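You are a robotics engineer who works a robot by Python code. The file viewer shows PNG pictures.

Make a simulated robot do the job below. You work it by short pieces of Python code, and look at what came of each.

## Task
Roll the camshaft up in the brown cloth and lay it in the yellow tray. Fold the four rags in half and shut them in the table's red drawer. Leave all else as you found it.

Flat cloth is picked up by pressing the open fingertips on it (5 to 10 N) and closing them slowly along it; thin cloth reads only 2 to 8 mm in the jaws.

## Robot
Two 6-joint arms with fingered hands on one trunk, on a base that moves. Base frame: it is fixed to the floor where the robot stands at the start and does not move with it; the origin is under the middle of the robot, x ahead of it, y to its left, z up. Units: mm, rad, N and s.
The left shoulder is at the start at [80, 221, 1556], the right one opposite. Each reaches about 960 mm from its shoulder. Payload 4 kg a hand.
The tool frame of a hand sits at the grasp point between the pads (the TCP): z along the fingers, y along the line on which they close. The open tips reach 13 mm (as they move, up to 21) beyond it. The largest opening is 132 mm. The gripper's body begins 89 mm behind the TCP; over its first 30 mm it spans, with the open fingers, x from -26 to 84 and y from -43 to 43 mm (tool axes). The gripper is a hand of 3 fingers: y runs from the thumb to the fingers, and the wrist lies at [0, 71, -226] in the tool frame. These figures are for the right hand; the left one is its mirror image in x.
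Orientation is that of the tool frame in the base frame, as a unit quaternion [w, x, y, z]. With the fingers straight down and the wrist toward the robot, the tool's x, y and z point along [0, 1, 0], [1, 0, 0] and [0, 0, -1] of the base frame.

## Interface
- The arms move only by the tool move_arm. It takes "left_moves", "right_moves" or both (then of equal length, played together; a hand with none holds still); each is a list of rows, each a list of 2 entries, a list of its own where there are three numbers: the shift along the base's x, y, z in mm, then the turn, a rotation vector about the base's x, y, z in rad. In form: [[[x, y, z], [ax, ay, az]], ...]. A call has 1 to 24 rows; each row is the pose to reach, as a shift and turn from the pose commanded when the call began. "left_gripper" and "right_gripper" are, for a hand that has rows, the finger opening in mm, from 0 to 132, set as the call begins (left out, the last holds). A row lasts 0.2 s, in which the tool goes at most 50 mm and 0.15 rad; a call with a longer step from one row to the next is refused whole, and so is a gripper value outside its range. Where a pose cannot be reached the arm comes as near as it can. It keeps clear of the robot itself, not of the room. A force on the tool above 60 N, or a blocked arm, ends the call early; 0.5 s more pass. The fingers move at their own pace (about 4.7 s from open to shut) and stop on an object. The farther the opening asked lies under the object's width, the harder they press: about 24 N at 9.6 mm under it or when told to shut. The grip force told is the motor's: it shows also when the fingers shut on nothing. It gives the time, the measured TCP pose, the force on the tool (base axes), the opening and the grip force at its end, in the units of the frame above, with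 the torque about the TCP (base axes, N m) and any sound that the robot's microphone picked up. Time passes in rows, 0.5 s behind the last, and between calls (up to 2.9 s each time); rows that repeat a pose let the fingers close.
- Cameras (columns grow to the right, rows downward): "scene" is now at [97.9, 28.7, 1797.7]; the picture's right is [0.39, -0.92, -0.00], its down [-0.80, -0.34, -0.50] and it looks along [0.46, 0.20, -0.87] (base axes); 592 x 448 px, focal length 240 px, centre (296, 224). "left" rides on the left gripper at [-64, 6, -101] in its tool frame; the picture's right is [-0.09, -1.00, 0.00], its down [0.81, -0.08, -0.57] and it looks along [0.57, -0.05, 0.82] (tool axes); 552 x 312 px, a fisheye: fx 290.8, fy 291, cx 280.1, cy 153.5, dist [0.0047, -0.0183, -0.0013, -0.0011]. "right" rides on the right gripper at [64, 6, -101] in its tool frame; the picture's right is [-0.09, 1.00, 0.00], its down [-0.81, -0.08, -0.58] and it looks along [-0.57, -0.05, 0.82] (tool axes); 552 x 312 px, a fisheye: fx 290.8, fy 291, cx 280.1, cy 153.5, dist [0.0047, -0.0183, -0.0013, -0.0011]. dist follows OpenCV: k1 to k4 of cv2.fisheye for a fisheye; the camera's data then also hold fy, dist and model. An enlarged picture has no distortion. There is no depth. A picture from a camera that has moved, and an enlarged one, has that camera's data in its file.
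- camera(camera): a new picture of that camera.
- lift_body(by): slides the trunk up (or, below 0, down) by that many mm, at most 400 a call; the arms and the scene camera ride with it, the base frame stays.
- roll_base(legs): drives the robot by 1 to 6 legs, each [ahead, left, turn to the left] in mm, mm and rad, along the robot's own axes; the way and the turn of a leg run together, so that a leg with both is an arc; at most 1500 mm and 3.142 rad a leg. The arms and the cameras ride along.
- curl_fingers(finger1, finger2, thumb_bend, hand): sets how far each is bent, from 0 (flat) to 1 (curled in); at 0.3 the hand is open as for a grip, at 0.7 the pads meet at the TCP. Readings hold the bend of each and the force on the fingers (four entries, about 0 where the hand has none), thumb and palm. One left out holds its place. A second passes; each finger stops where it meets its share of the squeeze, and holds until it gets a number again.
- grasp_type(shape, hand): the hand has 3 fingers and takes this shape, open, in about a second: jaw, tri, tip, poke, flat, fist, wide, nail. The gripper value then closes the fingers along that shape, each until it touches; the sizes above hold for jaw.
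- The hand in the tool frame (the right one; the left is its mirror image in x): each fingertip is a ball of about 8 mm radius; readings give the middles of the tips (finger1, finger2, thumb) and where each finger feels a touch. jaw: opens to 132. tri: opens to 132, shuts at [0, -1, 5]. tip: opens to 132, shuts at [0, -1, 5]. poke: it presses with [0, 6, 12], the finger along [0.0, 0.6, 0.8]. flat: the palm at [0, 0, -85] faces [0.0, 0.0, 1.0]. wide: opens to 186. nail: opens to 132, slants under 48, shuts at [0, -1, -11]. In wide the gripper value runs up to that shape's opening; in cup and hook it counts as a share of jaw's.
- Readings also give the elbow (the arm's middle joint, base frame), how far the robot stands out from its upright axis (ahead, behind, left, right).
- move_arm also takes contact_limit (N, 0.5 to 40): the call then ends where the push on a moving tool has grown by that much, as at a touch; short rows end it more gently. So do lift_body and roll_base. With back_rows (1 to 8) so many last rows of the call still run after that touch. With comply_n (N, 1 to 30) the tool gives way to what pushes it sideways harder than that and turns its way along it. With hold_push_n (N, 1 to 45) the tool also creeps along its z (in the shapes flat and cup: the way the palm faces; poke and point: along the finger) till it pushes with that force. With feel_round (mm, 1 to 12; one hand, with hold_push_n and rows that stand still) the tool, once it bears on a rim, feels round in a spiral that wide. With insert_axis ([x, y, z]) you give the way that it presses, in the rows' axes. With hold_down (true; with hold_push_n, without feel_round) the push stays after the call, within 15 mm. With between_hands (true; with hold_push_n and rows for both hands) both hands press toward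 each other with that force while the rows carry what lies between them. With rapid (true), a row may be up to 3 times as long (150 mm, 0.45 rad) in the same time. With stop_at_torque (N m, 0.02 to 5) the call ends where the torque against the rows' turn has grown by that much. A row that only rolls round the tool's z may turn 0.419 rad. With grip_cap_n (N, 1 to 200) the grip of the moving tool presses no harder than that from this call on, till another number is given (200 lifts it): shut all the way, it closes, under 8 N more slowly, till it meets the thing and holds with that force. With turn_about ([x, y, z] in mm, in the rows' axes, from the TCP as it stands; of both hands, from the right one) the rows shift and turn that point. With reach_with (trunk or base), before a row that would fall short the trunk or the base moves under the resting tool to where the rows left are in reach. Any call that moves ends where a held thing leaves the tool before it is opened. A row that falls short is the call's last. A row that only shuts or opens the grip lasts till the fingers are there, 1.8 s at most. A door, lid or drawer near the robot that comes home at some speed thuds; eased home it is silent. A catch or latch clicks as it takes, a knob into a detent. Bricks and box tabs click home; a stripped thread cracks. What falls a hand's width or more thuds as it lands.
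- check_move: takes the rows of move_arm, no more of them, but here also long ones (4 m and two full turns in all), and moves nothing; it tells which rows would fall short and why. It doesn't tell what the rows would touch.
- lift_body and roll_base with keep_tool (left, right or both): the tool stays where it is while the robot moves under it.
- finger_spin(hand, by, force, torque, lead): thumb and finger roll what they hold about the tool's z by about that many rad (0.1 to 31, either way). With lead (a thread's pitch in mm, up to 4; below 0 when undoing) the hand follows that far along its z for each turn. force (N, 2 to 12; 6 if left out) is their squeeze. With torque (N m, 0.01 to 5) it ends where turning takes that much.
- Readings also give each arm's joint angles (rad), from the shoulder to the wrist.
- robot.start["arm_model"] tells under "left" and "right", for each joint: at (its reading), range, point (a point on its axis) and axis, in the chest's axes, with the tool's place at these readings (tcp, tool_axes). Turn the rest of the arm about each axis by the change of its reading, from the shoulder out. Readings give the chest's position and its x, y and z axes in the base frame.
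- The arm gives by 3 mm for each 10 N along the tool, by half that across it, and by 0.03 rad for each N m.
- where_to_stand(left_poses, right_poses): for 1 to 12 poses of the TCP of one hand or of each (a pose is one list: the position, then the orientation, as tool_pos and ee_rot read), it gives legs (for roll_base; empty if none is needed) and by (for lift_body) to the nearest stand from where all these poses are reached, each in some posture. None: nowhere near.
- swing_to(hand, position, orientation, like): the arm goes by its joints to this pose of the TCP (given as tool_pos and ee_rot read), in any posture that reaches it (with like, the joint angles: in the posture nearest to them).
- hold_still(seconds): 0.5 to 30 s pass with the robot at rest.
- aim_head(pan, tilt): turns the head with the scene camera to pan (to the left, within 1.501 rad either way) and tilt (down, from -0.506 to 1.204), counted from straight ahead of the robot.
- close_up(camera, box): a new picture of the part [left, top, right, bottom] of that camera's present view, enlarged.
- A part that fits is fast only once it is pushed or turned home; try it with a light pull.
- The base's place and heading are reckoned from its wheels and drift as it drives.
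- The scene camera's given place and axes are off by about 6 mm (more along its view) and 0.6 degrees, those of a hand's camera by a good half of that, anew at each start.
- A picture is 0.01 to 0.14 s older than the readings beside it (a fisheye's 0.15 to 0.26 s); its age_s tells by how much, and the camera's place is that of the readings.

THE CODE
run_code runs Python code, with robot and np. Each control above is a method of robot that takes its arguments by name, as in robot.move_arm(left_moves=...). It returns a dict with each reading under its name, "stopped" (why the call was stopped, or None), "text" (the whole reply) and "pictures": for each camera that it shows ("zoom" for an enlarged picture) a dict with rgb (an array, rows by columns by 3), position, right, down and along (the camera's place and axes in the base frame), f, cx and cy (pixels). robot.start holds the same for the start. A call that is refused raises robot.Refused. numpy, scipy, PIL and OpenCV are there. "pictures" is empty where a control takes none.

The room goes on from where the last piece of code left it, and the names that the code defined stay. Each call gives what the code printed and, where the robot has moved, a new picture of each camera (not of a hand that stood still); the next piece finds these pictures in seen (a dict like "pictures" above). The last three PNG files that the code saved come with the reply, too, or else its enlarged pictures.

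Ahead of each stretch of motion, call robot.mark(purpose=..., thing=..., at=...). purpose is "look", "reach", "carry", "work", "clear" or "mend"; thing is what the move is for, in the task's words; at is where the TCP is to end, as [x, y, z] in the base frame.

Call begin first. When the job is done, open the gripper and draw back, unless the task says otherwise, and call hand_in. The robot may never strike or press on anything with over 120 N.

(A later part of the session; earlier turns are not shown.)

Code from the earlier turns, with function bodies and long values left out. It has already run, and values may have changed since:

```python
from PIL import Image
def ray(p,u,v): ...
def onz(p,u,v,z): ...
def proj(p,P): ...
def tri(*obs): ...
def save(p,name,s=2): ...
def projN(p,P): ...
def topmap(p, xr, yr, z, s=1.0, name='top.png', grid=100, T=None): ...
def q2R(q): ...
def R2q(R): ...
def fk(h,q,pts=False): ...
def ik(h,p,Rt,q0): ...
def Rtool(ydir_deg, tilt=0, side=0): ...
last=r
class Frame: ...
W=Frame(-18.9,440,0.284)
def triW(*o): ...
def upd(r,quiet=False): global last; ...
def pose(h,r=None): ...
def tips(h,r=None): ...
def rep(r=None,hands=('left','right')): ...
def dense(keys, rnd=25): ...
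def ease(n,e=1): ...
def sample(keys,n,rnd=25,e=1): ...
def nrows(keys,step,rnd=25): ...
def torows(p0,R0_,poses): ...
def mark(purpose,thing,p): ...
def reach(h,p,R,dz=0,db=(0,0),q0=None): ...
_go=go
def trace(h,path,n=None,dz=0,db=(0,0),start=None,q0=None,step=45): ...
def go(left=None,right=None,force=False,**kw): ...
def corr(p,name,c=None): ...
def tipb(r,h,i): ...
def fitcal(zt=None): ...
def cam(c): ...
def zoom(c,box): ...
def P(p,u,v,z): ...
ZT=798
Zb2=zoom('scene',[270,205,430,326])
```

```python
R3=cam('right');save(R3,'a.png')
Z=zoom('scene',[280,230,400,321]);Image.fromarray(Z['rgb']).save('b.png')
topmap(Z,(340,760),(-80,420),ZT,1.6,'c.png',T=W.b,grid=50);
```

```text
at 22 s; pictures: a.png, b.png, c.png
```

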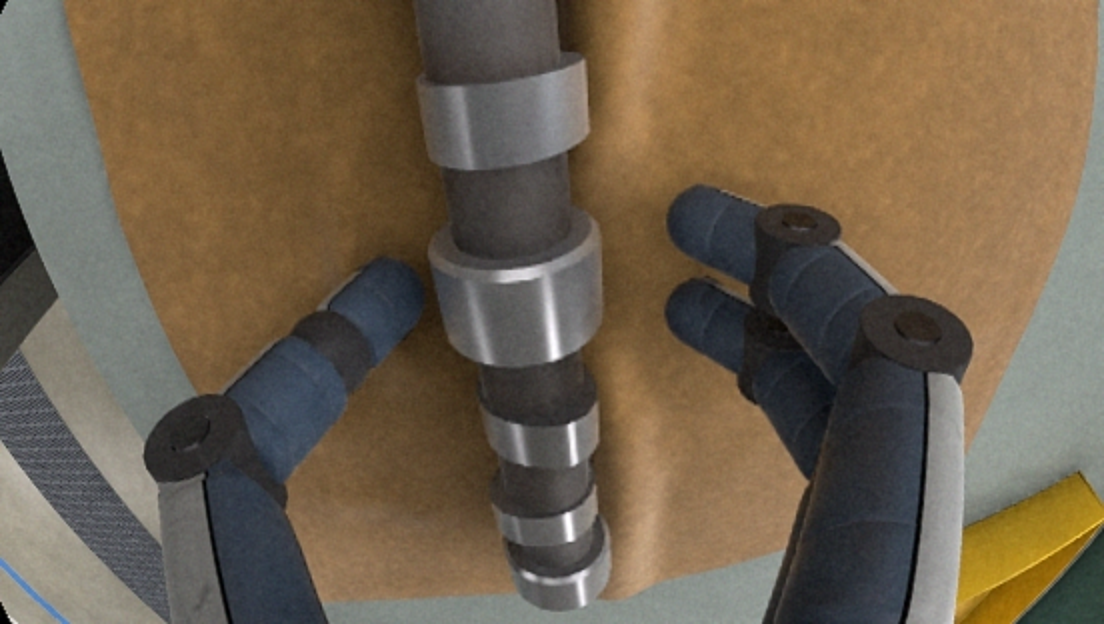

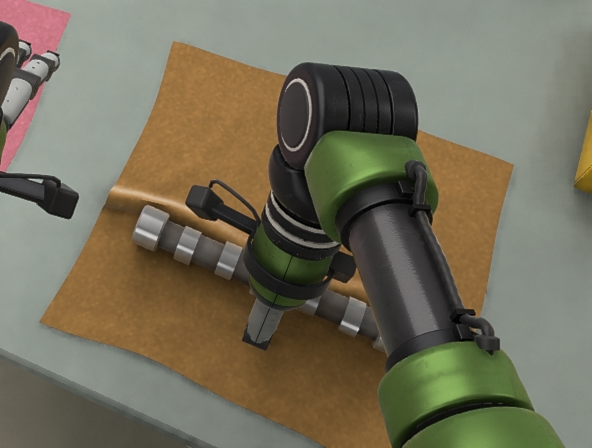

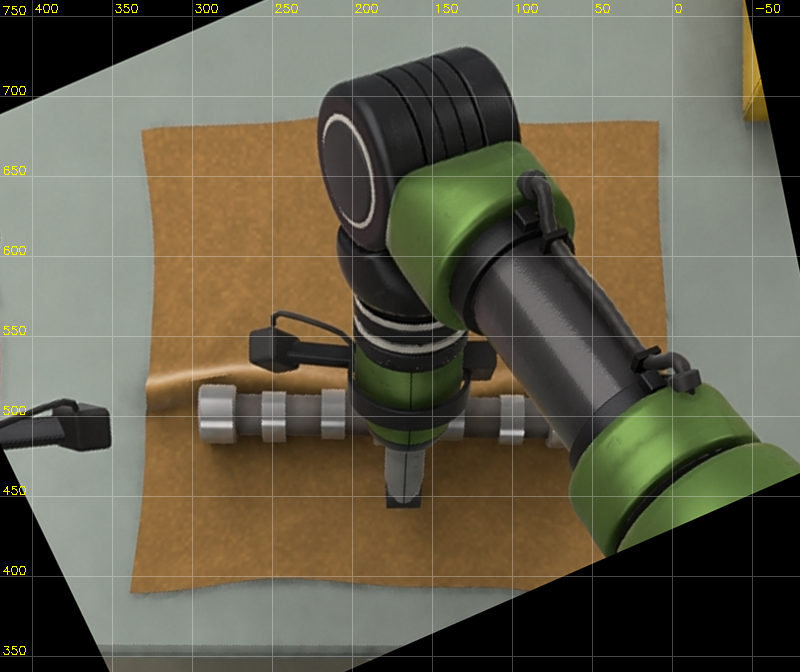

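```python
mark('reach','brown cloth',(430,32,815))
pr=[((500,168,868),Rtool(0,10)),((455,75,862),Rtool(0,8)),((427,33,835),Rtool(0,1))]
pl=[((452,375,915),Rtool(0,22)),((440,330,862),Rtool(0,9)),((431,309,835),Rtool(0,1))]
r=go(left=pl,right=pr,lg=46,rg=46,step=24)
print(tips('left'),tips('right'))
L4=cam('left');R4=cam('right')
topmap(L4,(340,560),(180,380),ZT+3,2.5,'a.png',T=W.b,grid=20);topmap(R4,(340,560),(-40,160),ZT+3,2.5,'b.png',T=W.b,grid=20);
```

```text
t 25.1 stopped None chest z 1556.0
  left [430.9 308.8 835.7] z [ 0.02  0.   -1.  ] y [1.   0.   0.02] F [0.4 0.4 0.4] w 45.5 gf 0.0 ff [0.0, 0.1, 0.0, 0.0, 0.0, 0.1]
  right [426.   31.8 834.2] z [ 0.01 -0.01 -1.  ] y [1.   0.   0.01] F [ 0.9  0.8 -0.1] w 45.5 gf 0.0 ff [0.1, 0.0, 0.0, 0.0, 0.0, 0.0]
  > left joints allow a turn about the tool's z of: [3.316, -2.618]
  > right joints allow a turn about the tool's z of: [2.618, -3.316]
[[461.532 297.024 830.356]
 [461.871 320.925 830.301]
 [399.061 308.958 831.901]] [[457.312  42.871 830.193]
 [457.969  19.973 830.449]
 [394.241  31.807 829.73 ]]
at 25 s; pictures: scene, right, left, a.png, b.png
```

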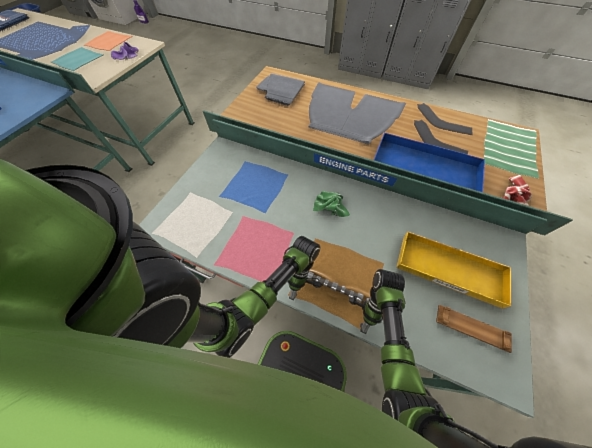

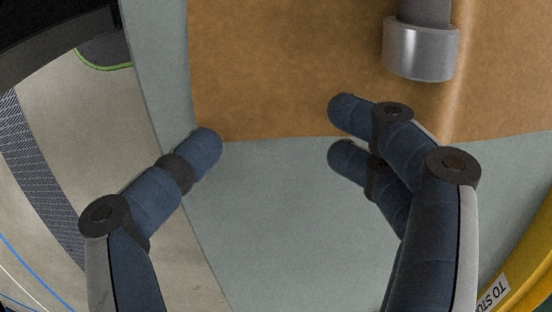

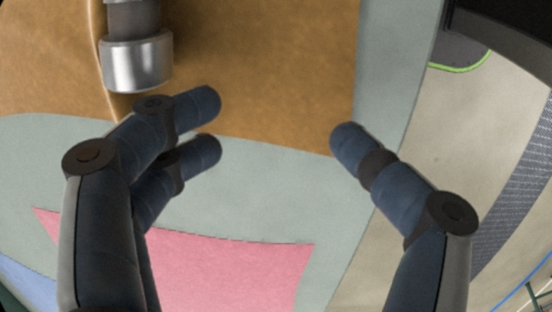

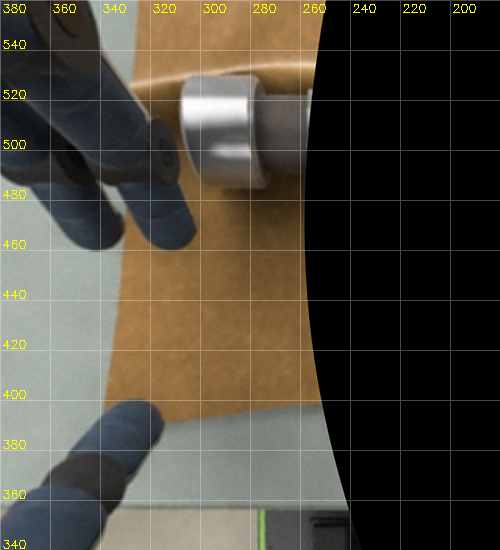

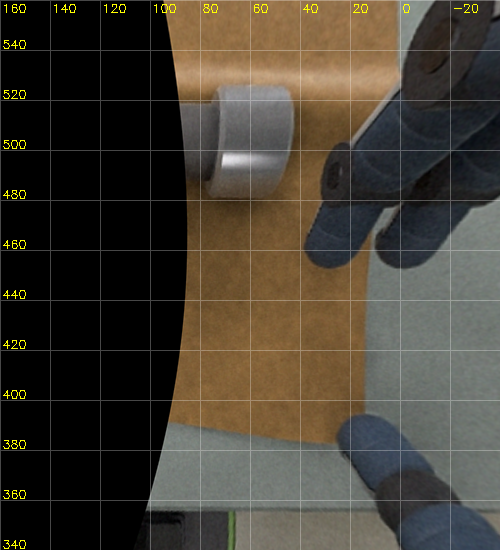

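```python
mark('work','brown cloth',(447,30,815))
r=go(left=[((433,313,822),Rtool(0,0.5))],right=[((426,31,822),Rtool(0,0.5))],n=2,e=0)
r=go(left=[((433,313,806),Rtool(0,0.5))],right=[((426,31,806),Rtool(0,0.5))],n=4,e=0,contact_limit=4,force=True)
print(tips('left'),tips('right'))
```

```text
t 26.2 stopped None chest z 1556.0
  left [432.3 313.2 822.3] z [ 0.01 -0.   -1.  ] y [1.   0.   0.01] F [-0.1  0.   0.5] w 45.5 gf 0.0 ff [0.1, 0.1, 0.0, 0.0, 0.0, 0.0]
  right [425.6  31.1 822. ] z [ 0.01  0.   -1.  ] y [1.   0.   0.01] F [ 0.4  0.6 -0.4] w 45.5 gf 0.1 ff [0.0, 0.2, 0.0, 0.1, 0.0, 0.0]
  > left joints allow a turn about the tool's z of: [3.316, -2.618]
  > right joints allow a turn about the tool's z of: [2.793, -3.316]
t 27.5 stopped stopped in row 4 (left hand): the force on the tool changed by as much as was asked; the commanded pose now lies on the row's line, as far along as the tool got chest z 1555.9
  left [433.  312.5 815.5] z [ 0.01 -0.   -1.  ] y [ 1.   -0.    0.01] F [-0.7  1.3  2.8] w 46.0 gf 0.0 ff [0.9, 0.1, 0.0, 0.0, 0.1, 0.0]
  right [427.   30.9 815.5] z [ 0.01  0.   -1.  ] y [1.   0.   0.01] F [-0.3  0.6  1.1] w 46.0 gf 0.2 ff [0.0, 0.1, 0.0, 0.0, 0.0, 0.0]
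  > left joints allow a turn about the tool's z of: [3.316, -2.618]
  > right joints allow a turn about the tool's z of: [2.793, -3.316]
  > stopped in row 4 (left hand): the force on the tool changed by as much as was asked; the commanded pose now lies on the row's line, as far along as the tool got
[[464.586 300.74  811.379]
 [463.991 323.843 811.546]
 [401.134 312.834 812.032]] [[458.271  41.992 811.393]
 [457.133  19.69  810.947]
 [395.199  30.928 811.22 ]]
at 27 s; pictures: scene, right, left
```

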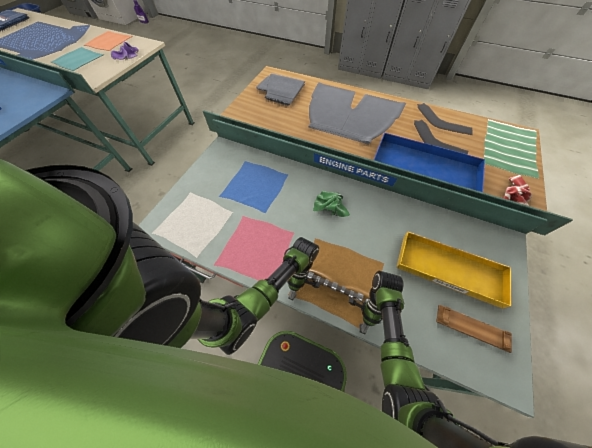

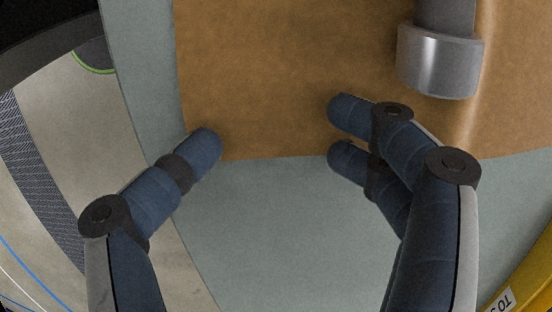

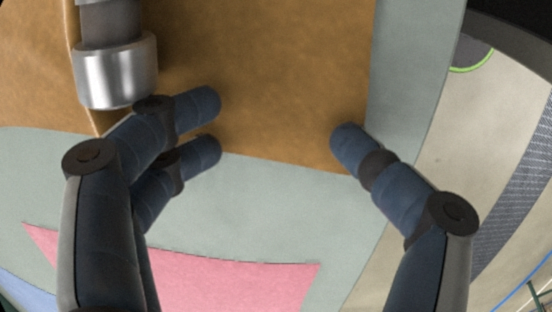

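```python
Z3=[[0,0,0],[0,0,0]]
def wv(v): return (W.R@np.array(v,float)).round(3).tolist()
r=upd(robot.move_arm(left_moves=[[[0,0,-1.2],[0,0,0]]]*2,right_moves=[[[0,0,-1.6],[0,0,0]]]*2,hold_push_n=7))
rows=[[wv([min(i+1,8)*2.5,0,0]),[0,0,0]] for i in range(10)]
r=upd(robot.move_arm(left_moves=rows,right_moves=rows,left_gripper=0,right_gripper=0,hold_push_n=7))
print(tips('left'),tips('right'))
```

```text
t 28.6 stopped None chest z 1556.1
  left [432.4 312.5 815.5] z [ 0.01 -0.   -1.  ] y [ 1.   -0.01  0.01] F [-0.1  0.6  6.7] w 45.1 gf 0.0 ff [0.3, 0.0, 0.1, 0.0, 0.0, 0.0]
  right [426.3  31.3 814.9] z [ 0.01  0.   -1.  ] y [1.   0.   0.01] F [-0.7 -1.   7.7] w 47.3 gf 0.0 ff [0.1, 0.1, 0.1, 0.1, 0.0, 0.0]
  > left joints allow a turn about the tool's z of: [3.316, -2.618]
  > right joints allow a turn about the tool's z of: [2.793, -3.316]
t 31.3 stopped None chest z 1556.0
  left [453.8 311.5 815.7] z [ 0.01  0.   -1.  ] y [ 1.   -0.01  0.01] F [ 0.5 -0.6  6.9] w 0.0 gf 23.8 ff [0.0, 0.1, 0.0, 0.0, 0.1, 0.0]
  right [447.1  31.4 815.9] z [ 0.01  0.   -1.  ] y [1.   0.   0.01] F [0.3 1.5 8.3] w 0.0 gf 23.5 ff [0.0, 0.0, 0.1, 0.0, 0.1, 0.0]
  > left joints allow a turn about the tool's z of: [3.316, -2.793]
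  > right joints allow a turn about the tool's z of: [2.618, -3.316]
[[457.519 300.218 809.9  ]
 [457.7   324.019 809.148]
 [444.289 311.412 811.943]] [[450.437  42.706 809.766]
 [451.001  19.708 809.307]
 [438.439  31.667 812.311]]
at 31 s; pictures: scene, right, left
```

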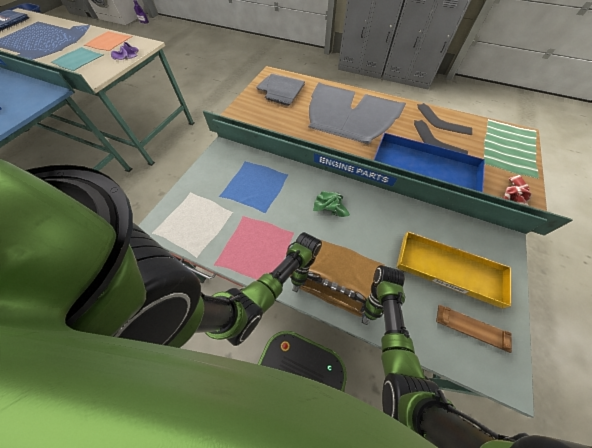

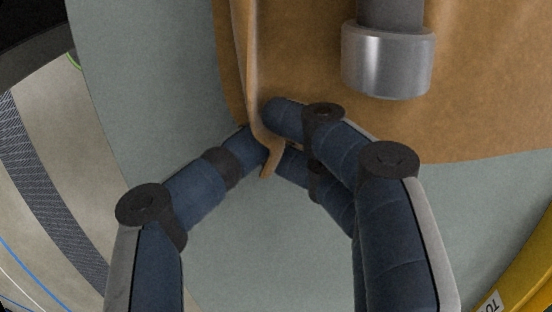

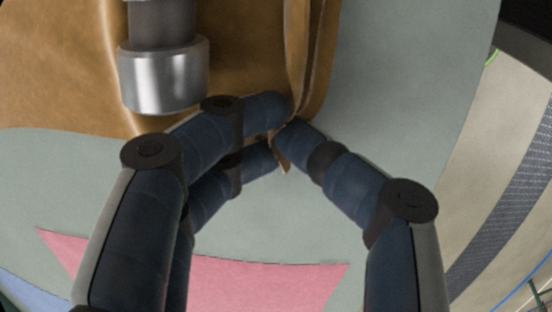

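```python
Z=zoom('scene',[280,230,400,321]);Image.fromarray(Z['rgb']).save('a.png')
Image.fromarray(zoom('right',[180,40,400,220])['rgb']).save('b.png')
Image.fromarray(zoom('left',[170,40,390,220])['rgb']).save('c.png')
```

```text
at 31 s; pictures: a.png, b.png, c.png
```

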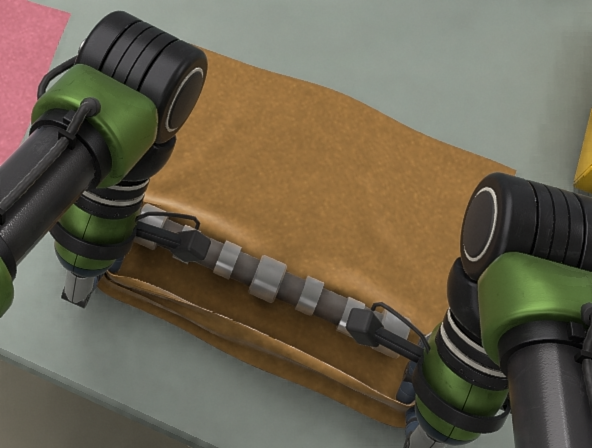

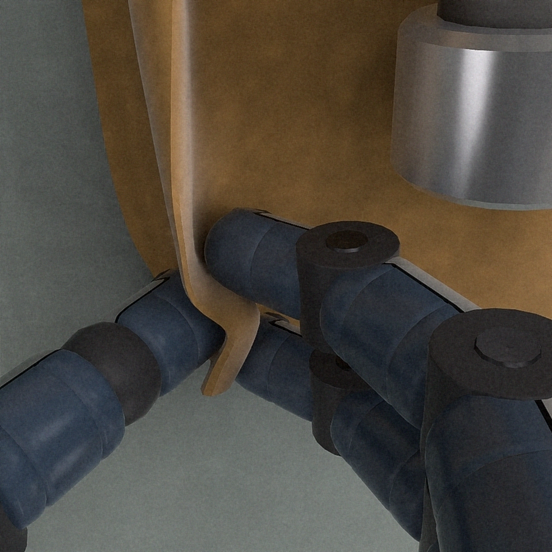

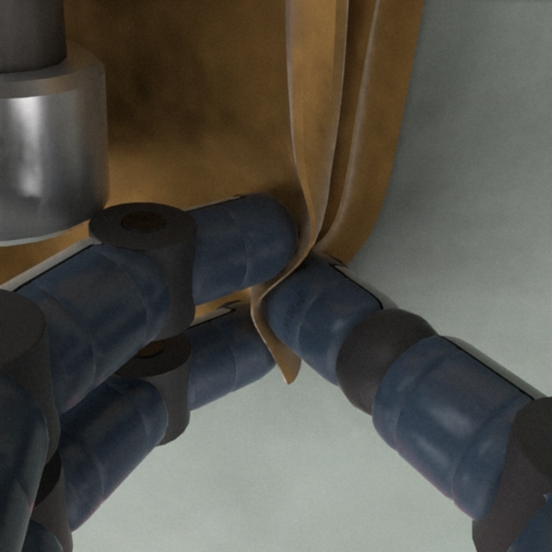

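```python
mark('work','brown cloth',(575,31,834))
def both(pts,yl,yr,dxl=0,dxr=0):
    return dict(left=[((x+dxl,yl,z),Rtool(0,t)) for x,z,t in pts],right=[((x+dxr,yr,z),Rtool(0,t)) for x,z,t in pts])
r=go(**both([(456,838,3),(478,858,7),(515,861,8)],311.5,31.4,3,-3),step=12,rnd=14)
Z=zoom('scene',[280,225,400,316]);Image.fromarray(Z['rgb']).save('a.png')
```

```text
t 33.8 stopped None chest z 1556.0
  left [516.4 312.2 858.5] z [ 0.14 -0.   -0.99] y [0.99 0.   0.14] F [ 0.1 -1.4  0.3] w 0.0 gf 23.5 ff [0.1, 0.0, 0.1, 0.0, 0.0, 0.0]
  right [510.6  31.5 857.4] z [ 0.14 -0.   -0.99] y [ 0.99 -0.01  0.14] F [-0.3  2.  -0.4] w 0.0 gf 24.0 ff [0.0, 0.0, 0.0, 0.1, 0.0, 0.1]
  > left joints allow a turn about the tool's z of: [3.316, -2.793]
  > right joints allow a turn about the tool's z of: [2.793, -3.316]
at 34 s; pictures: scene, right, left, a.png
```

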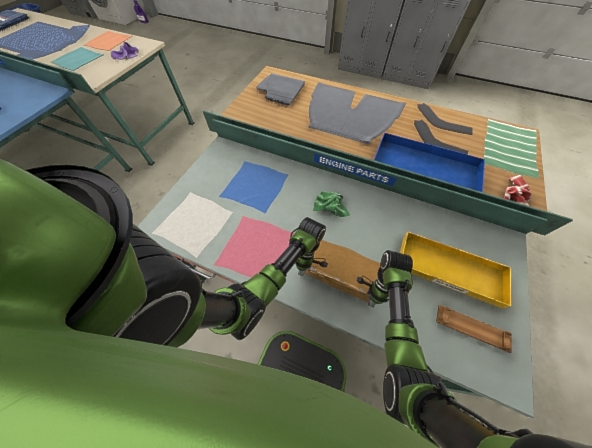

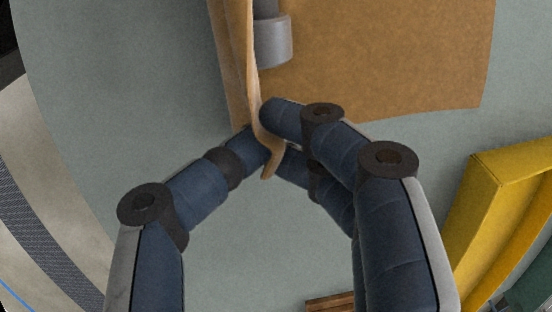

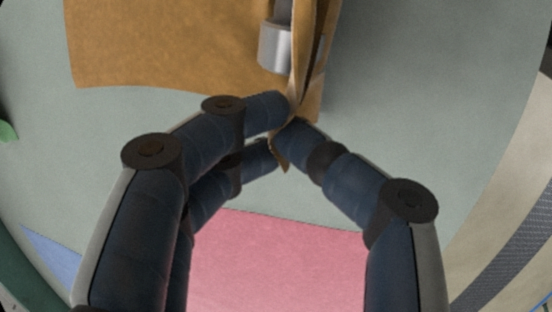

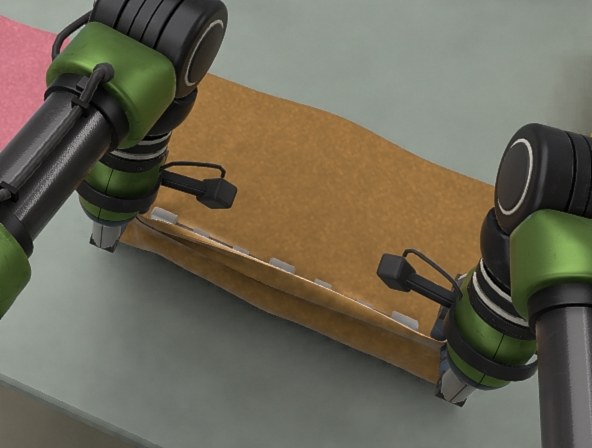

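```python
ZT=800
L5=cam('left');R5=cam('right')
print(P(R5,292,42,820),P(R5,272,68,838),P(L5,259,45,820),P(L5,275,73,838))
topmap(L5,(440,720),(180,380),820,2.5,'a.png',T=W.b,grid=20);topmap(R5,(440,720),(-40,160),820,2.5,'b.png',T=W.b,grid=20);
topmap(Z,(400,760),(-40,380),ZT+2,2,'c.png',T=W.b,grid=50);
```

```text
[527.308  64.379 820.   ] [514.757  58.175 838.   ] [532.74 283.95 820.  ] [521.346 291.179 838.   ]
at 34 s; pictures: a.png, b.png, c.png
```

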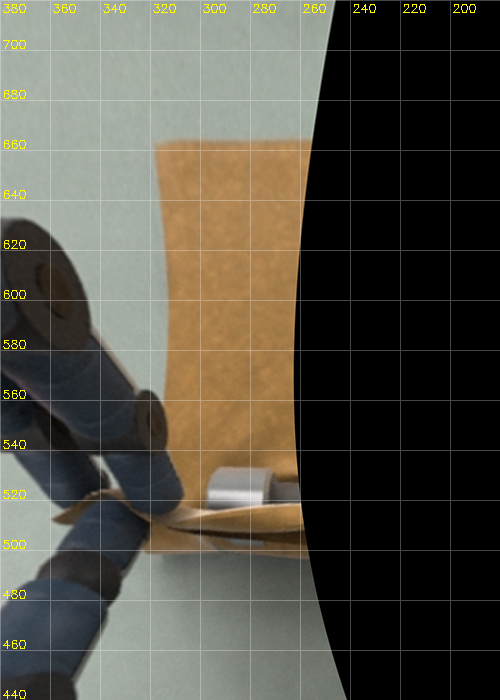

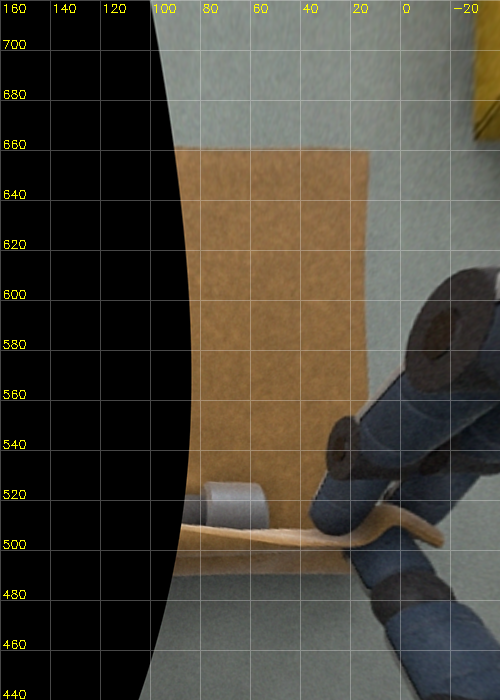

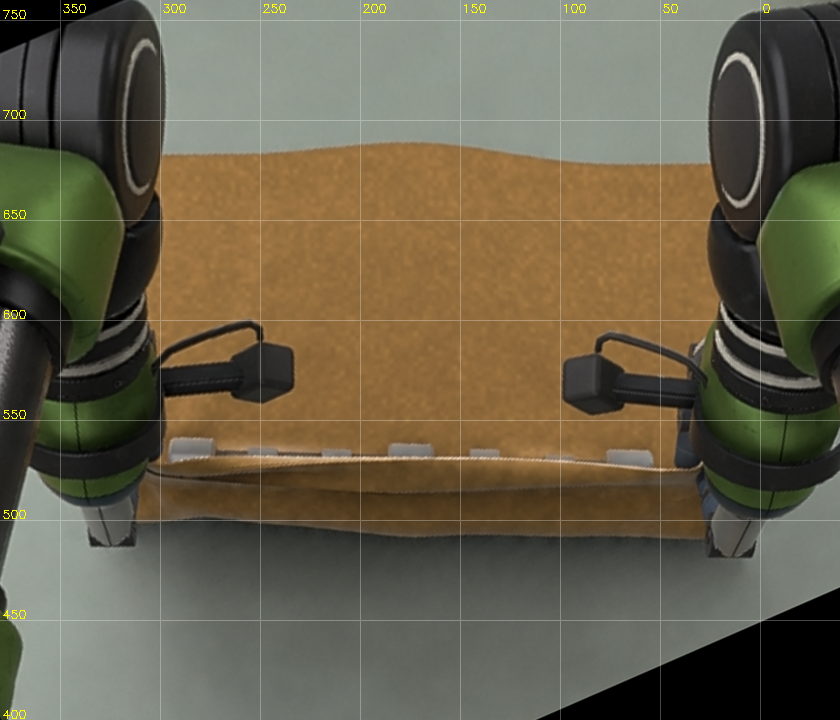

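```python
r=go(**both([(552,855,7),(572,838,6),(574,822,5)],312,31.4,3,-3),step=12,rnd=14)
Z=zoom('scene',[280,220,400,311]);Image.fromarray(Z['rgb']).save('a.png')
L5=cam('left');R5=cam('right');save(L5,'b.png');save(R5,'c.png')
```

```text
t 36.2 stopped None chest z 1556.0
  left [577.7 312.2 822.8] z [ 0.09 -0.   -1.  ] y [1.   0.   0.09] F [ 1.2 -2.1  2.9] w 0.0 gf 24.0 ff [0.0, 0.1, 0.0, 0.0, 0.1, 0.0]
  right [571.5  31.7 822.1] z [ 0.09  0.   -1.  ] y [ 1.   -0.    0.09] F [0.3 2.  0.5] w 0.0 gf 24.1 ff [0.0, 0.1, 0.0, 0.0, 0.0, 0.0]
  > left joints allow a turn about the tool's z of: [3.142, -2.793]
  > right joints allow a turn about the tool's z of: [2.793, -3.142]
at 36 s; pictures: scene, right, left, a.png, b.png, c.png
```

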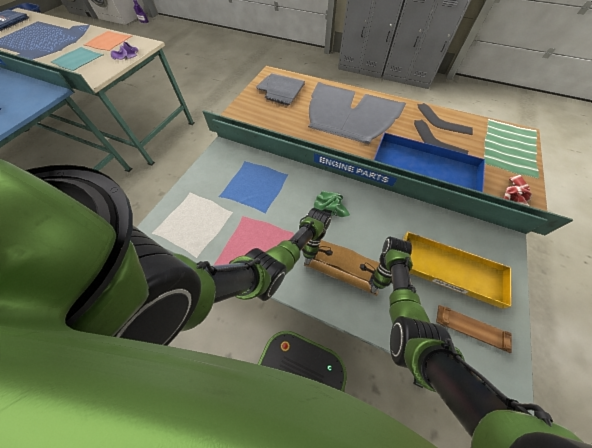

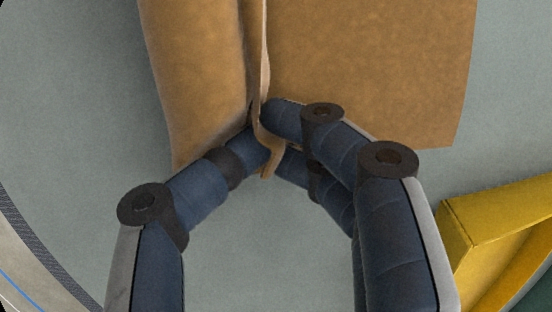

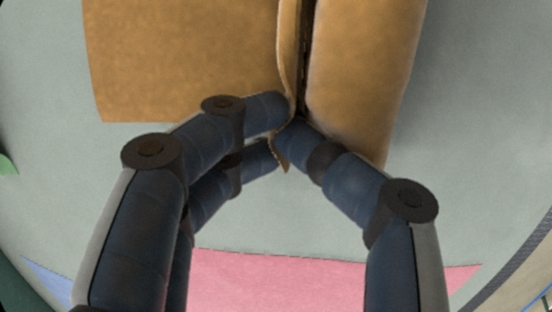

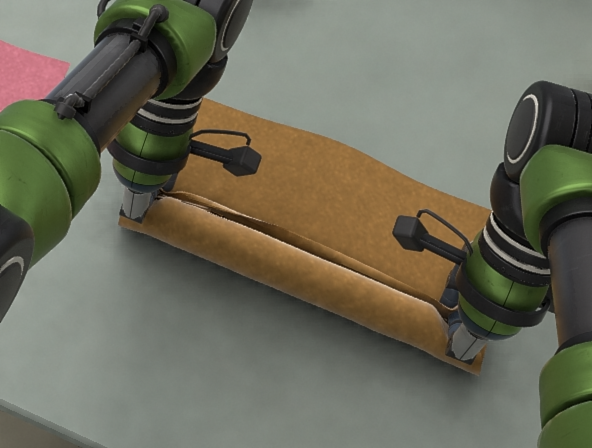

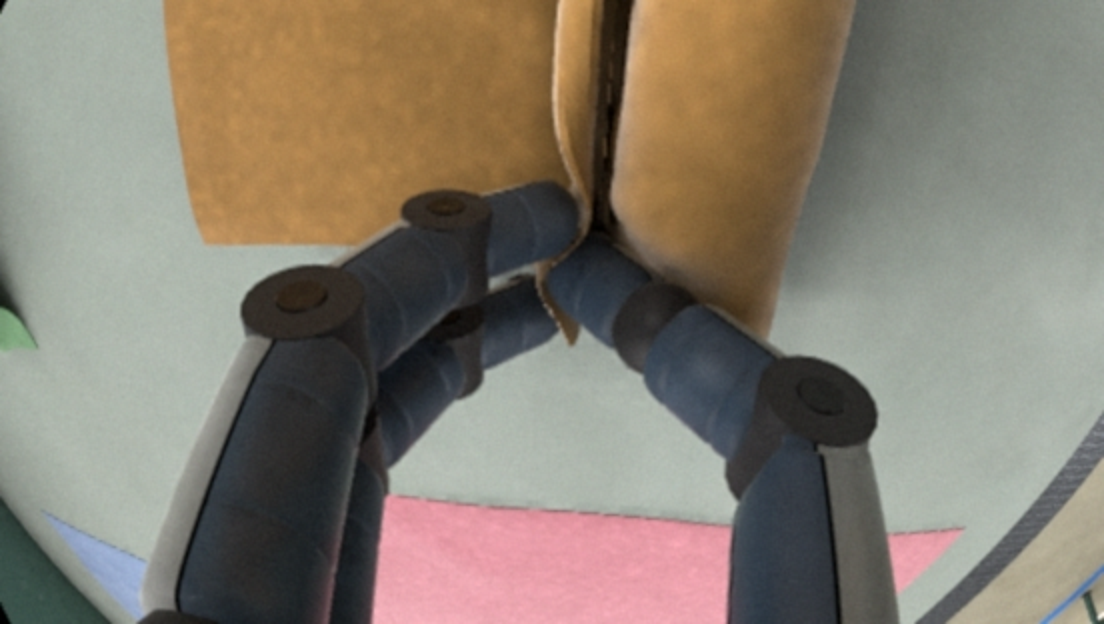

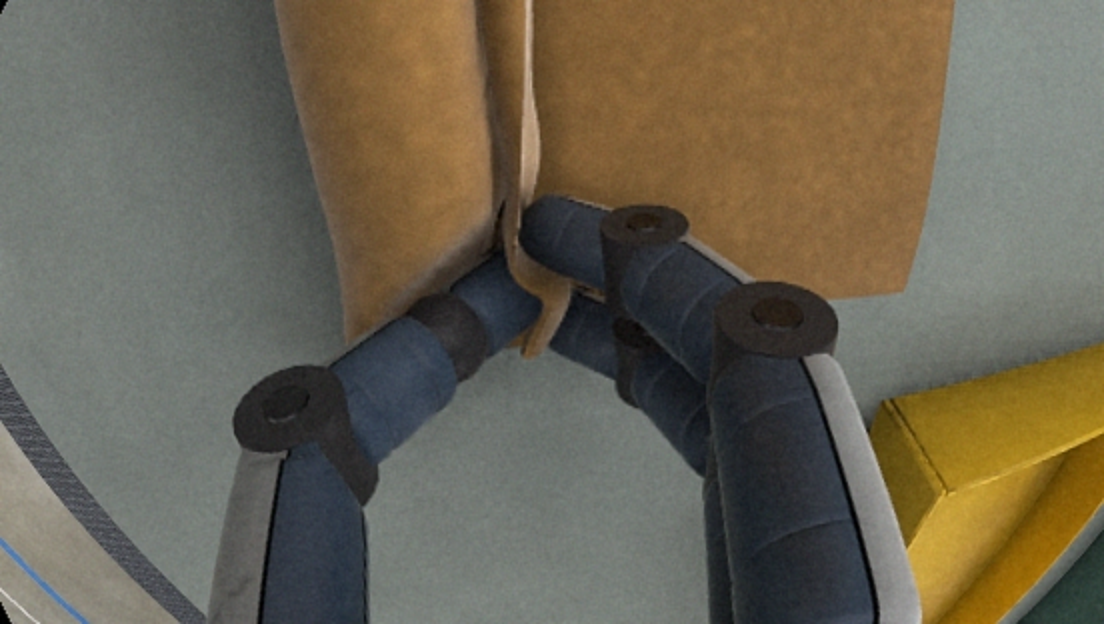

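```python
print('roll edges R',P(R5,155,85,820),P(R5,245,80,820),'L',P(L5,410,80,820),P(L5,308,75,820))
mark('clear','brown cloth',(583,31,865))
r=go(**both([(584,824,5)],312,31.4,3,-3),n=5,lg=26,rg=26,e=0)
r=go(**both([(590,845,8),(580,868,14)],312,31.4,3,-3),step=16,rnd=12)
Z=zoom('scene',[280,220,400,311]);Image.fromarray(Z['rgb']).save('a.png')
L5=cam('left');R5=cam('right');save(L5,'b.png');save(R5,'c.png')
```

```text
roll edges R [528.125  64.847 820.   ] [563.338  60.826 820.   ] L [529.05  278.901 820.   ] [568.124 283.998 820.   ]
t 38.4 stopped None chest z 1556.0
  left [587.  312.  823.1] z [ 0.08 -0.   -1.  ] y [1.   0.   0.08] F [0.  0.4 0.2] w 27.5 gf 0.1 ff [0.0, 0.0, 0.0, 0.1, 0.0, 0.1]
  right [581.   31.1 823.7] z [ 0.09  0.   -1.  ] y [ 1.   -0.    0.09] F [-0.7 -0.3 -1.1] w 26.8 gf 0.0 ff [0.1, 0.1, 0.1, 0.1, 0.0, 0.0]
  > left joints allow a turn about the tool's z of: [3.142, -2.793]
  > right joints allow a turn about the tool's z of: [2.793, -3.142]
t 40.2 stopped None chest z 1556.0
  left [582.8 312.5 868. ] z [ 0.24  0.   -0.97] y [ 0.97 -0.    0.24] F [ 0.3  0.2 -0.1] w 27.5 gf 0.1 ff [0.0, 0.0, 0.1, 0.1, 0.0, 0.0]
  right [576.3  31.8 868.1] z [ 0.24 -0.01 -0.97] y [0.97 0.01 0.24] F [ 0.5 -0.  -1.5] w 26.8 gf 0.1 ff [0.0, 0.1, 0.0, 0.1, 0.0, 0.1]
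  > left joints allow a turn about the tool's z of: [3.142, -2.618]
  > right joints allow a turn about the tool's z of: [2.618, -3.142]
at 40 s; pictures: scene, right, left, a.png, b.png, c.png
```

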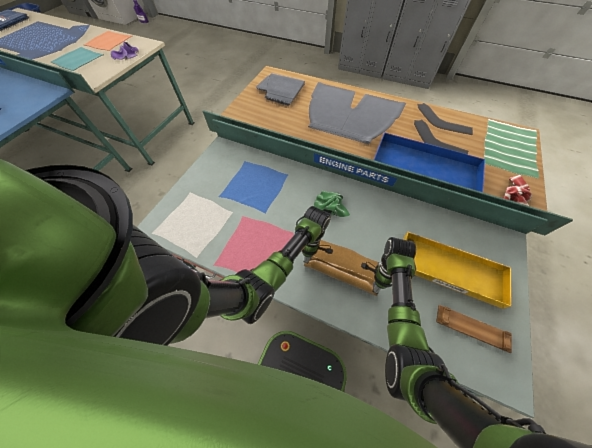

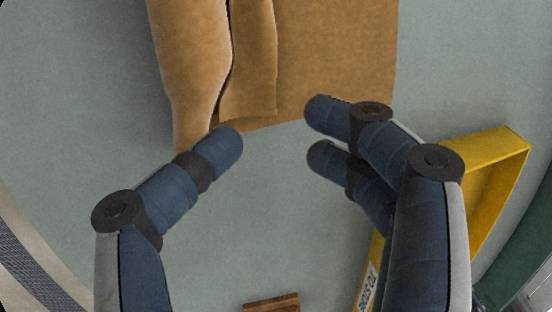

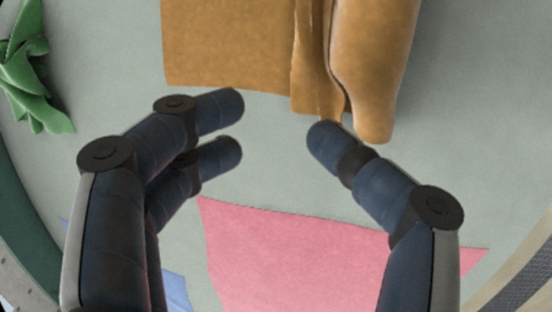

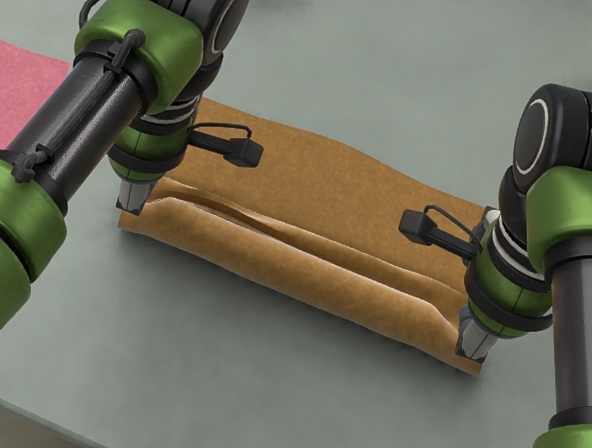

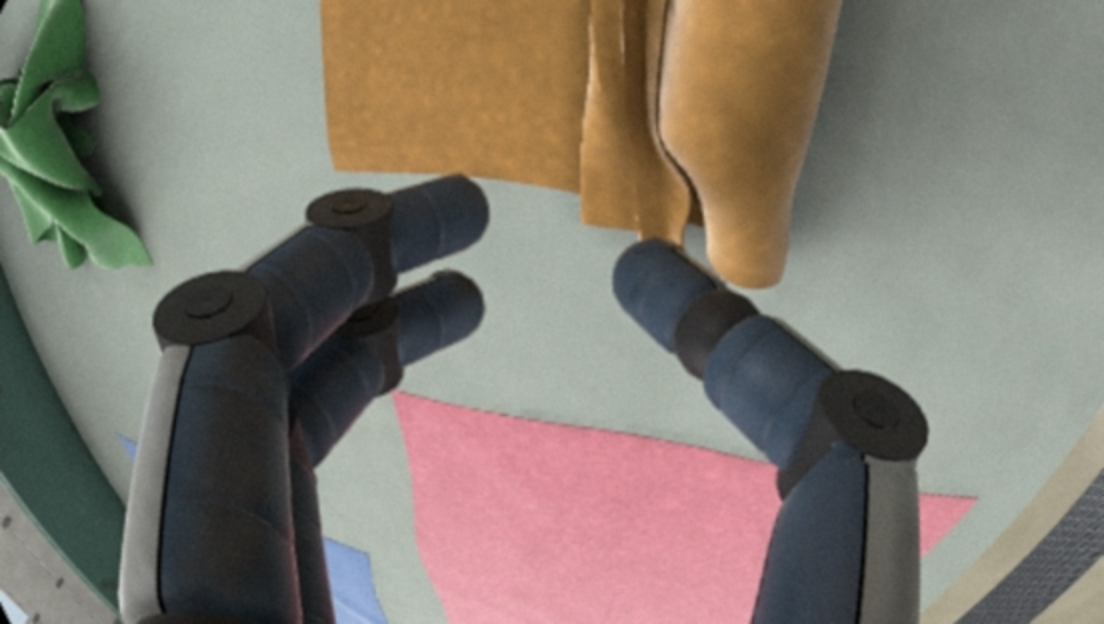

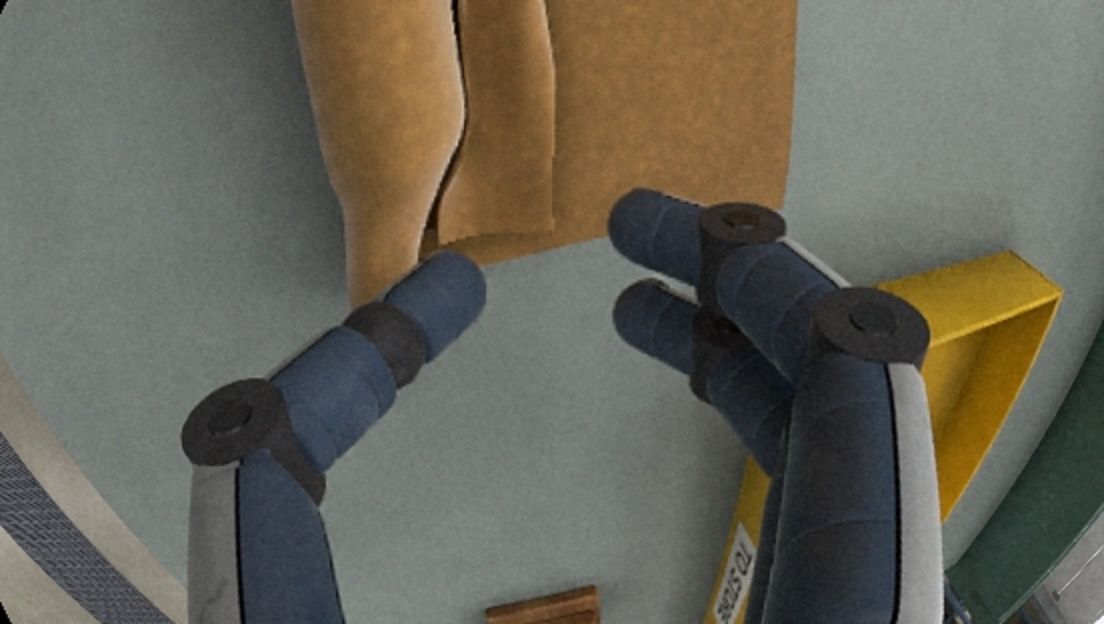

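```python
def toolpt(p,h,u,v,x):
    o,d=ray(p,u,v);R=q2R(last[h+'_ee_rot']);t=np.array(last[h+'_tool_pos']);o=R.T@(o-t);d=R.T@d
    return o+d*(x-o[0])/d[0]
print('tip',toolpt(R5,'right',448/2,290/2,0),last['right_fingertips'])
print('dip',toolpt(R5,'right',385/2,343/2,0))
print('pip disc',toolpt(R5,'right',230/2,418/2,11),toolpt(R5,'right',268/2,465/2,0))
for uv in [(352,318),(420,368),(385,298),(428,360),(275,380),(330,455),(485,290),(448,252)]: print(uv,toolpt(R5,'right',uv[0]/2,uv[1]/2,0))
print('f dip',toolpt(R5,'right',740/2,222/2,22),'f pip',toolpt(R5,'right',872/2,320/2,23))
print('roll edges R',P(R5,308/2,100/2,820),P(R5,464/2,100/2,820),'L',P(L5,820/2,100/2,820),P(L5,662/2,100/2,820))
print('hem',P(R5,555/2,100/2,804),P(L5,587/2,100/2,804),'far',P(R5,793/2,100/2,801),P(L5,325/2,100/2,801))
for y in (100,104,110):
    _go(**both([(545,866,25)],171+y,171-y),check=True)
```

```text
tip [  0.    -22.27    2.785] [[12.3, 20.3, 4.9], [-11.7, 21.3, 5.5], [-0.4, -21.9, 3.8]]
dip [  0.    -32.497 -14.683]
pip disc [ 11.    -48.864 -46.098] [  0.    -46.688 -46.271]
(352, 318) [  0.    -42.655  -5.141]
(420, 368) [  0.    -23.545 -22.883]
(385, 298) [  0.    -36.68    1.659]
(428, 360) [  0.    -22.397 -20.71 ]
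(275, 380) [  0.    -54.017 -24.492]
(330, 455) [  0.    -35.392 -43.8  ]
(485, 290) [  0.    -13.89    1.599]
(448, 252) [  0.    -25.115  19.935]
f dip [ 22.     34.243 -17.455] f pip [ 23.     44.4   -47.615]
roll edges R [528.381  70.96  820.   ] [567.663  62.233 820.   ] L [529.449 274.925 820.   ] [568.579 283.959 820.   ]
hem [594.78   53.853 804.   ] [590.484 291.67  804.   ] far [680.37   44.619 801.   ] [682.513 302.353 801.   ]
2 rows: every row is in reach
left fingertips at the last pose, as now bent (base frame): [[452.0, 847.0, 871.0], [445.0, 870.0, 871.0], [411.0, 847.0, 854.0]]
right fingertips at the last pose, as now bent (base frame): [[502.0, 678.0, 870.0], [509.0, 655.0, 869.0], [467.0, 655.0, 853.0]]
2 rows: every row is in reach
left fingertips at the last pose, as now bent (base frame): [[451.0, 851.0, 871.0], [444.0, 874.0, 871.0], [410.0, 851.0, 854.0]]
right fingertips at the last pose, as now bent (base frame): [[503.0, 674.0, 870.0], [510.0, 651.0, 869.0], [468.0, 651.0, 853.0]]
2 rows: every row is in reach
left fingertips at the last pose, as now bent (base frame): [[449.0, 856.0, 871.0], [442.0, 880.0, 871.0], [408.0, 857.0, 854.0]]
right fingertips at the last pose, as now bent (base frame): [[504.0, 668.0, 870.0], [512.0, 645.0, 869.0], [470.0, 646.0, 853.0]]
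at 40 s; pictures: scene
```

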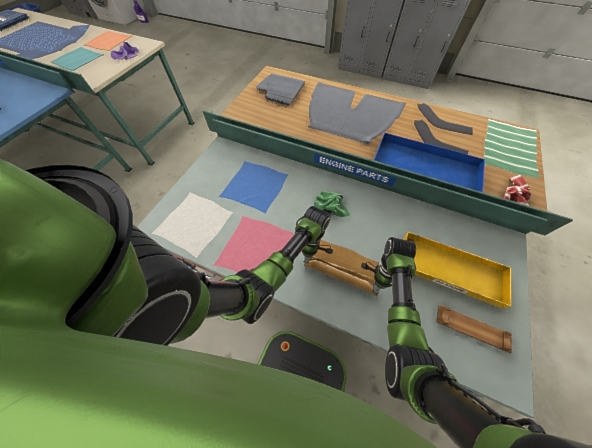

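```python
TT=np.array([0,-22,3.6]);RR=20.0;RHO=8.5;TILT=45;AL=np.radians(15.5)
def tcp_from_tip(x,z,t=TILT):
    p=np.array([x,0,z])-Rtool(0,t)@TT;return (p[0],p[2],t)
def stroke_pts(xc,zc,phi0,total,n):
    out=[]
    for s in np.linspace(0,total,n+1):
        arc=(AL-phi0)*(RR+RHO);phi=phi0+min(s,arc)/(RR+RHO);e=max(0,s-arc)
        out.append((xc+s+(RR+RHO)*np.sin(phi)+e*np.cos(AL),zc+(RR+RHO)*np.cos(phi)-e*np.sin(AL)))
    return np.array(out)
YL,YR=171+99,171-99
sp=stroke_pts(548.5,821,np.radians(-6),60,12);print(sp[[0,3,-1]])
for x,z in [sp[0],sp[-1],sp[-1]+[62,0]]:
    a=tcp_from_tip(x,z);print(a,reach('left',(a[0],YL,a[1]),Rtool(0,45)),reach('right',(a[0],YR,a[1]),Rtool(0,45)))
mark('reach','brown cloth',(559,YR,868))
a=tcp_from_tip(sp[0,0],sp[0,1]+7)
r=go(left=[((568,285,880),Rtool(0,32)),((a[0],YL,a[1]),Rtool(0,45))],right=[((566,58,880),Rtool(0,32)),((a[0],YR,a[1]),Rtool(0,45))],step=38,rnd=14)
r=go(**both([(a[0],a[1]-14,45)],YL,YR),n=4,e=0,contact_limit=3.5)
print(tips('left')[2],tips('right')[2])
```

```text
[[545.521 849.344]
 [575.265 847.313]
 [663.629 835.287]]
(np.float64(558.5317035707043), np.float64(867.4458076163713), 45) (array([-0.41, -0.16,  1.53, -0.03, -1.3 ,  0.41]), np.float64(0.0)) (array([-0.41, -0.16,  1.54, -0.04, -1.3 ,  0.42]), np.float64(0.0))
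(np.float64(676.6393349926873), np.float64(853.3890810970407), 45) (array([-0.29,  0.17,  1.13, -0.03, -1.21,  0.3 ]), np.float64(0.0)) (array([-0.3 ,  0.17,  1.13, -0.03, -1.21,  0.31]), np.float64(0.0))
(np.float64(738.6393349926873), np.float64(853.3890810970407), 45) (array([-0.26,  0.38,  0.83, -0.02, -1.12,  0.26]), np.float64(0.0)) (array([-0.26,  0.37,  0.83, -0.03, -1.12,  0.27]), np.float64(0.0))
t 42.2 stopped None chest z 1556.0
  left [558.8 269.8 875.1] z [ 0.71 -0.   -0.71] y [0.71 0.   0.71] F [0.  0.1 0.1] w 27.5 gf 0.0 ff [0.0, 0.0, 0.0, 0.0, 0.1, 0.1]
  right [558.7  72.2 874.4] z [ 0.71  0.   -0.7 ] y [ 0.7  -0.    0.71] F [ 0.4  1.7 -1.9] w 26.8 gf 0.1 ff [0.0, 0.0, 0.1, 0.0, 0.1, 0.0]
  > left joints allow a turn about the tool's z of: [3.665, -2.094]
  > right joints allow a turn about the tool's z of: [2.094, -3.665]
t 43.8 stopped stopped in row 4 (right hand): the force on the tool changed by as much as was asked; the commanded pose now lies on the row's line, as far along as the tool got chest z 1556.0
  left [558.3 269.6 863.3] z [ 0.71 -0.   -0.71] y [0.71 0.   0.71] F [0.  0.  1.2] w 26.4 gf 0.0 ff [0.0, 0.0, 0.0, 0.1, 0.0, 0.0]
  right [558.3  71.6 864.1] z [ 0.7  -0.   -0.71] y [0.71 0.   0.7 ] F [-0.2  1.9  0.4] w 26.4 gf 0.1 ff [0.1, 0.1, 0.0, 0.0, 0.0, 0.1]
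  > left joints allow a turn about the tool's z of: [3.665, -2.094]
  > right joints allow a turn about the tool's z of: [2.094, -3.665]
  > stopped in row 4 (right hand): the force on the tool changed by as much as was asked; the commanded pose now lies on the row's line, as far along as the tool got
[545.191 269.279 843.871] [545.975  71.423 846.886]
at 44 s; pictures: scene, right, left
```

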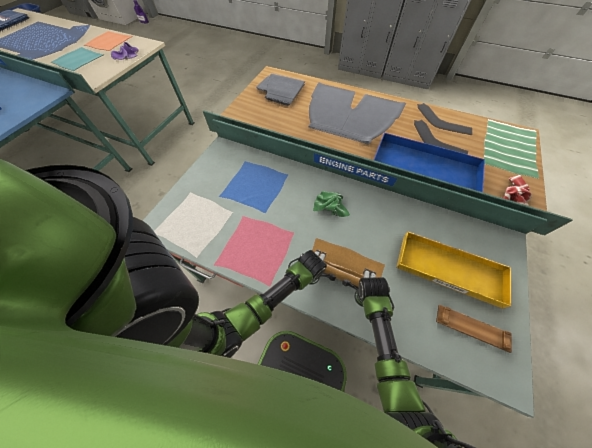

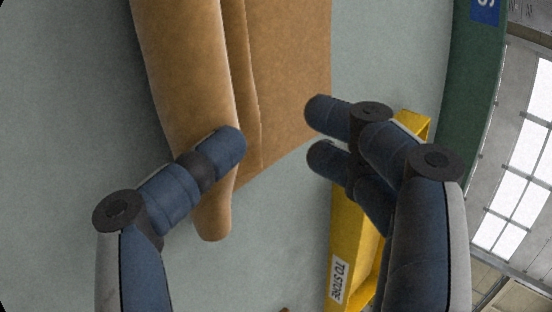

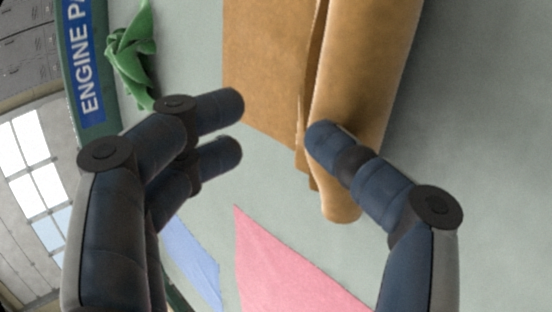

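```python
RR=18.8
mark('work','brown cloth',(675,YR,850))
def stroke_rows(total,phi0,n,pre=1.5,lift=0):
    sp=stroke_pts(0,0,np.radians(phi0),total,200);sp-=sp[0]
    ts=ease(n);rows=[[[0,0,-pre],[0,0,0]]]
    for t in ts:
        d=sp[int(round(t*200))];rows.append([wv([d[0],0,d[1]-pre+lift*t]),[0,0,0]])
    return rows
rows=stroke_rows(60,-6,14,lift=2)
r=upd(robot.move_arm(left_moves=rows,right_moves=rows,hold_push_n=5))
print(tips('left')[2],tips('right')[2])
Z=zoom('scene',[280,215,400,306]);Image.fromarray(Z['rgb']).save('a.png')
L5=cam('left');R5=cam('right');save(L5,'b.png');save(R5,'c.png')
```

```text
t 47.3 stopped None chest z 1556.0
  left [668.3 270.1 856.7] z [ 0.7   0.01 -0.71] y [ 0.71 -0.    0.7 ] F [ 0.1 -0.1  0.6] w 26.8 gf 0.0 ff [0.1, 0.0, 0.1, 0.1, 0.0, 0.0]
  right [682.6  71.5 843.3] z [ 0.71 -0.   -0.71] y [ 0.71 -0.    0.71] F [ 0.3  2.2 -2. ] w 26.0 gf 0.0 ff [0.0, 0.0, 0.0, 0.0, 0.1, 0.0]
  > left joints allow a turn about the tool's z of: [3.316, -2.269]
  > right joints allow a turn about the tool's z of: [2.443, -3.316]
[655.16  269.925 837.32 ] [670.035  71.708 824.58 ]
at 47 s; pictures: scene, right, left, a.png, b.png, c.png
```

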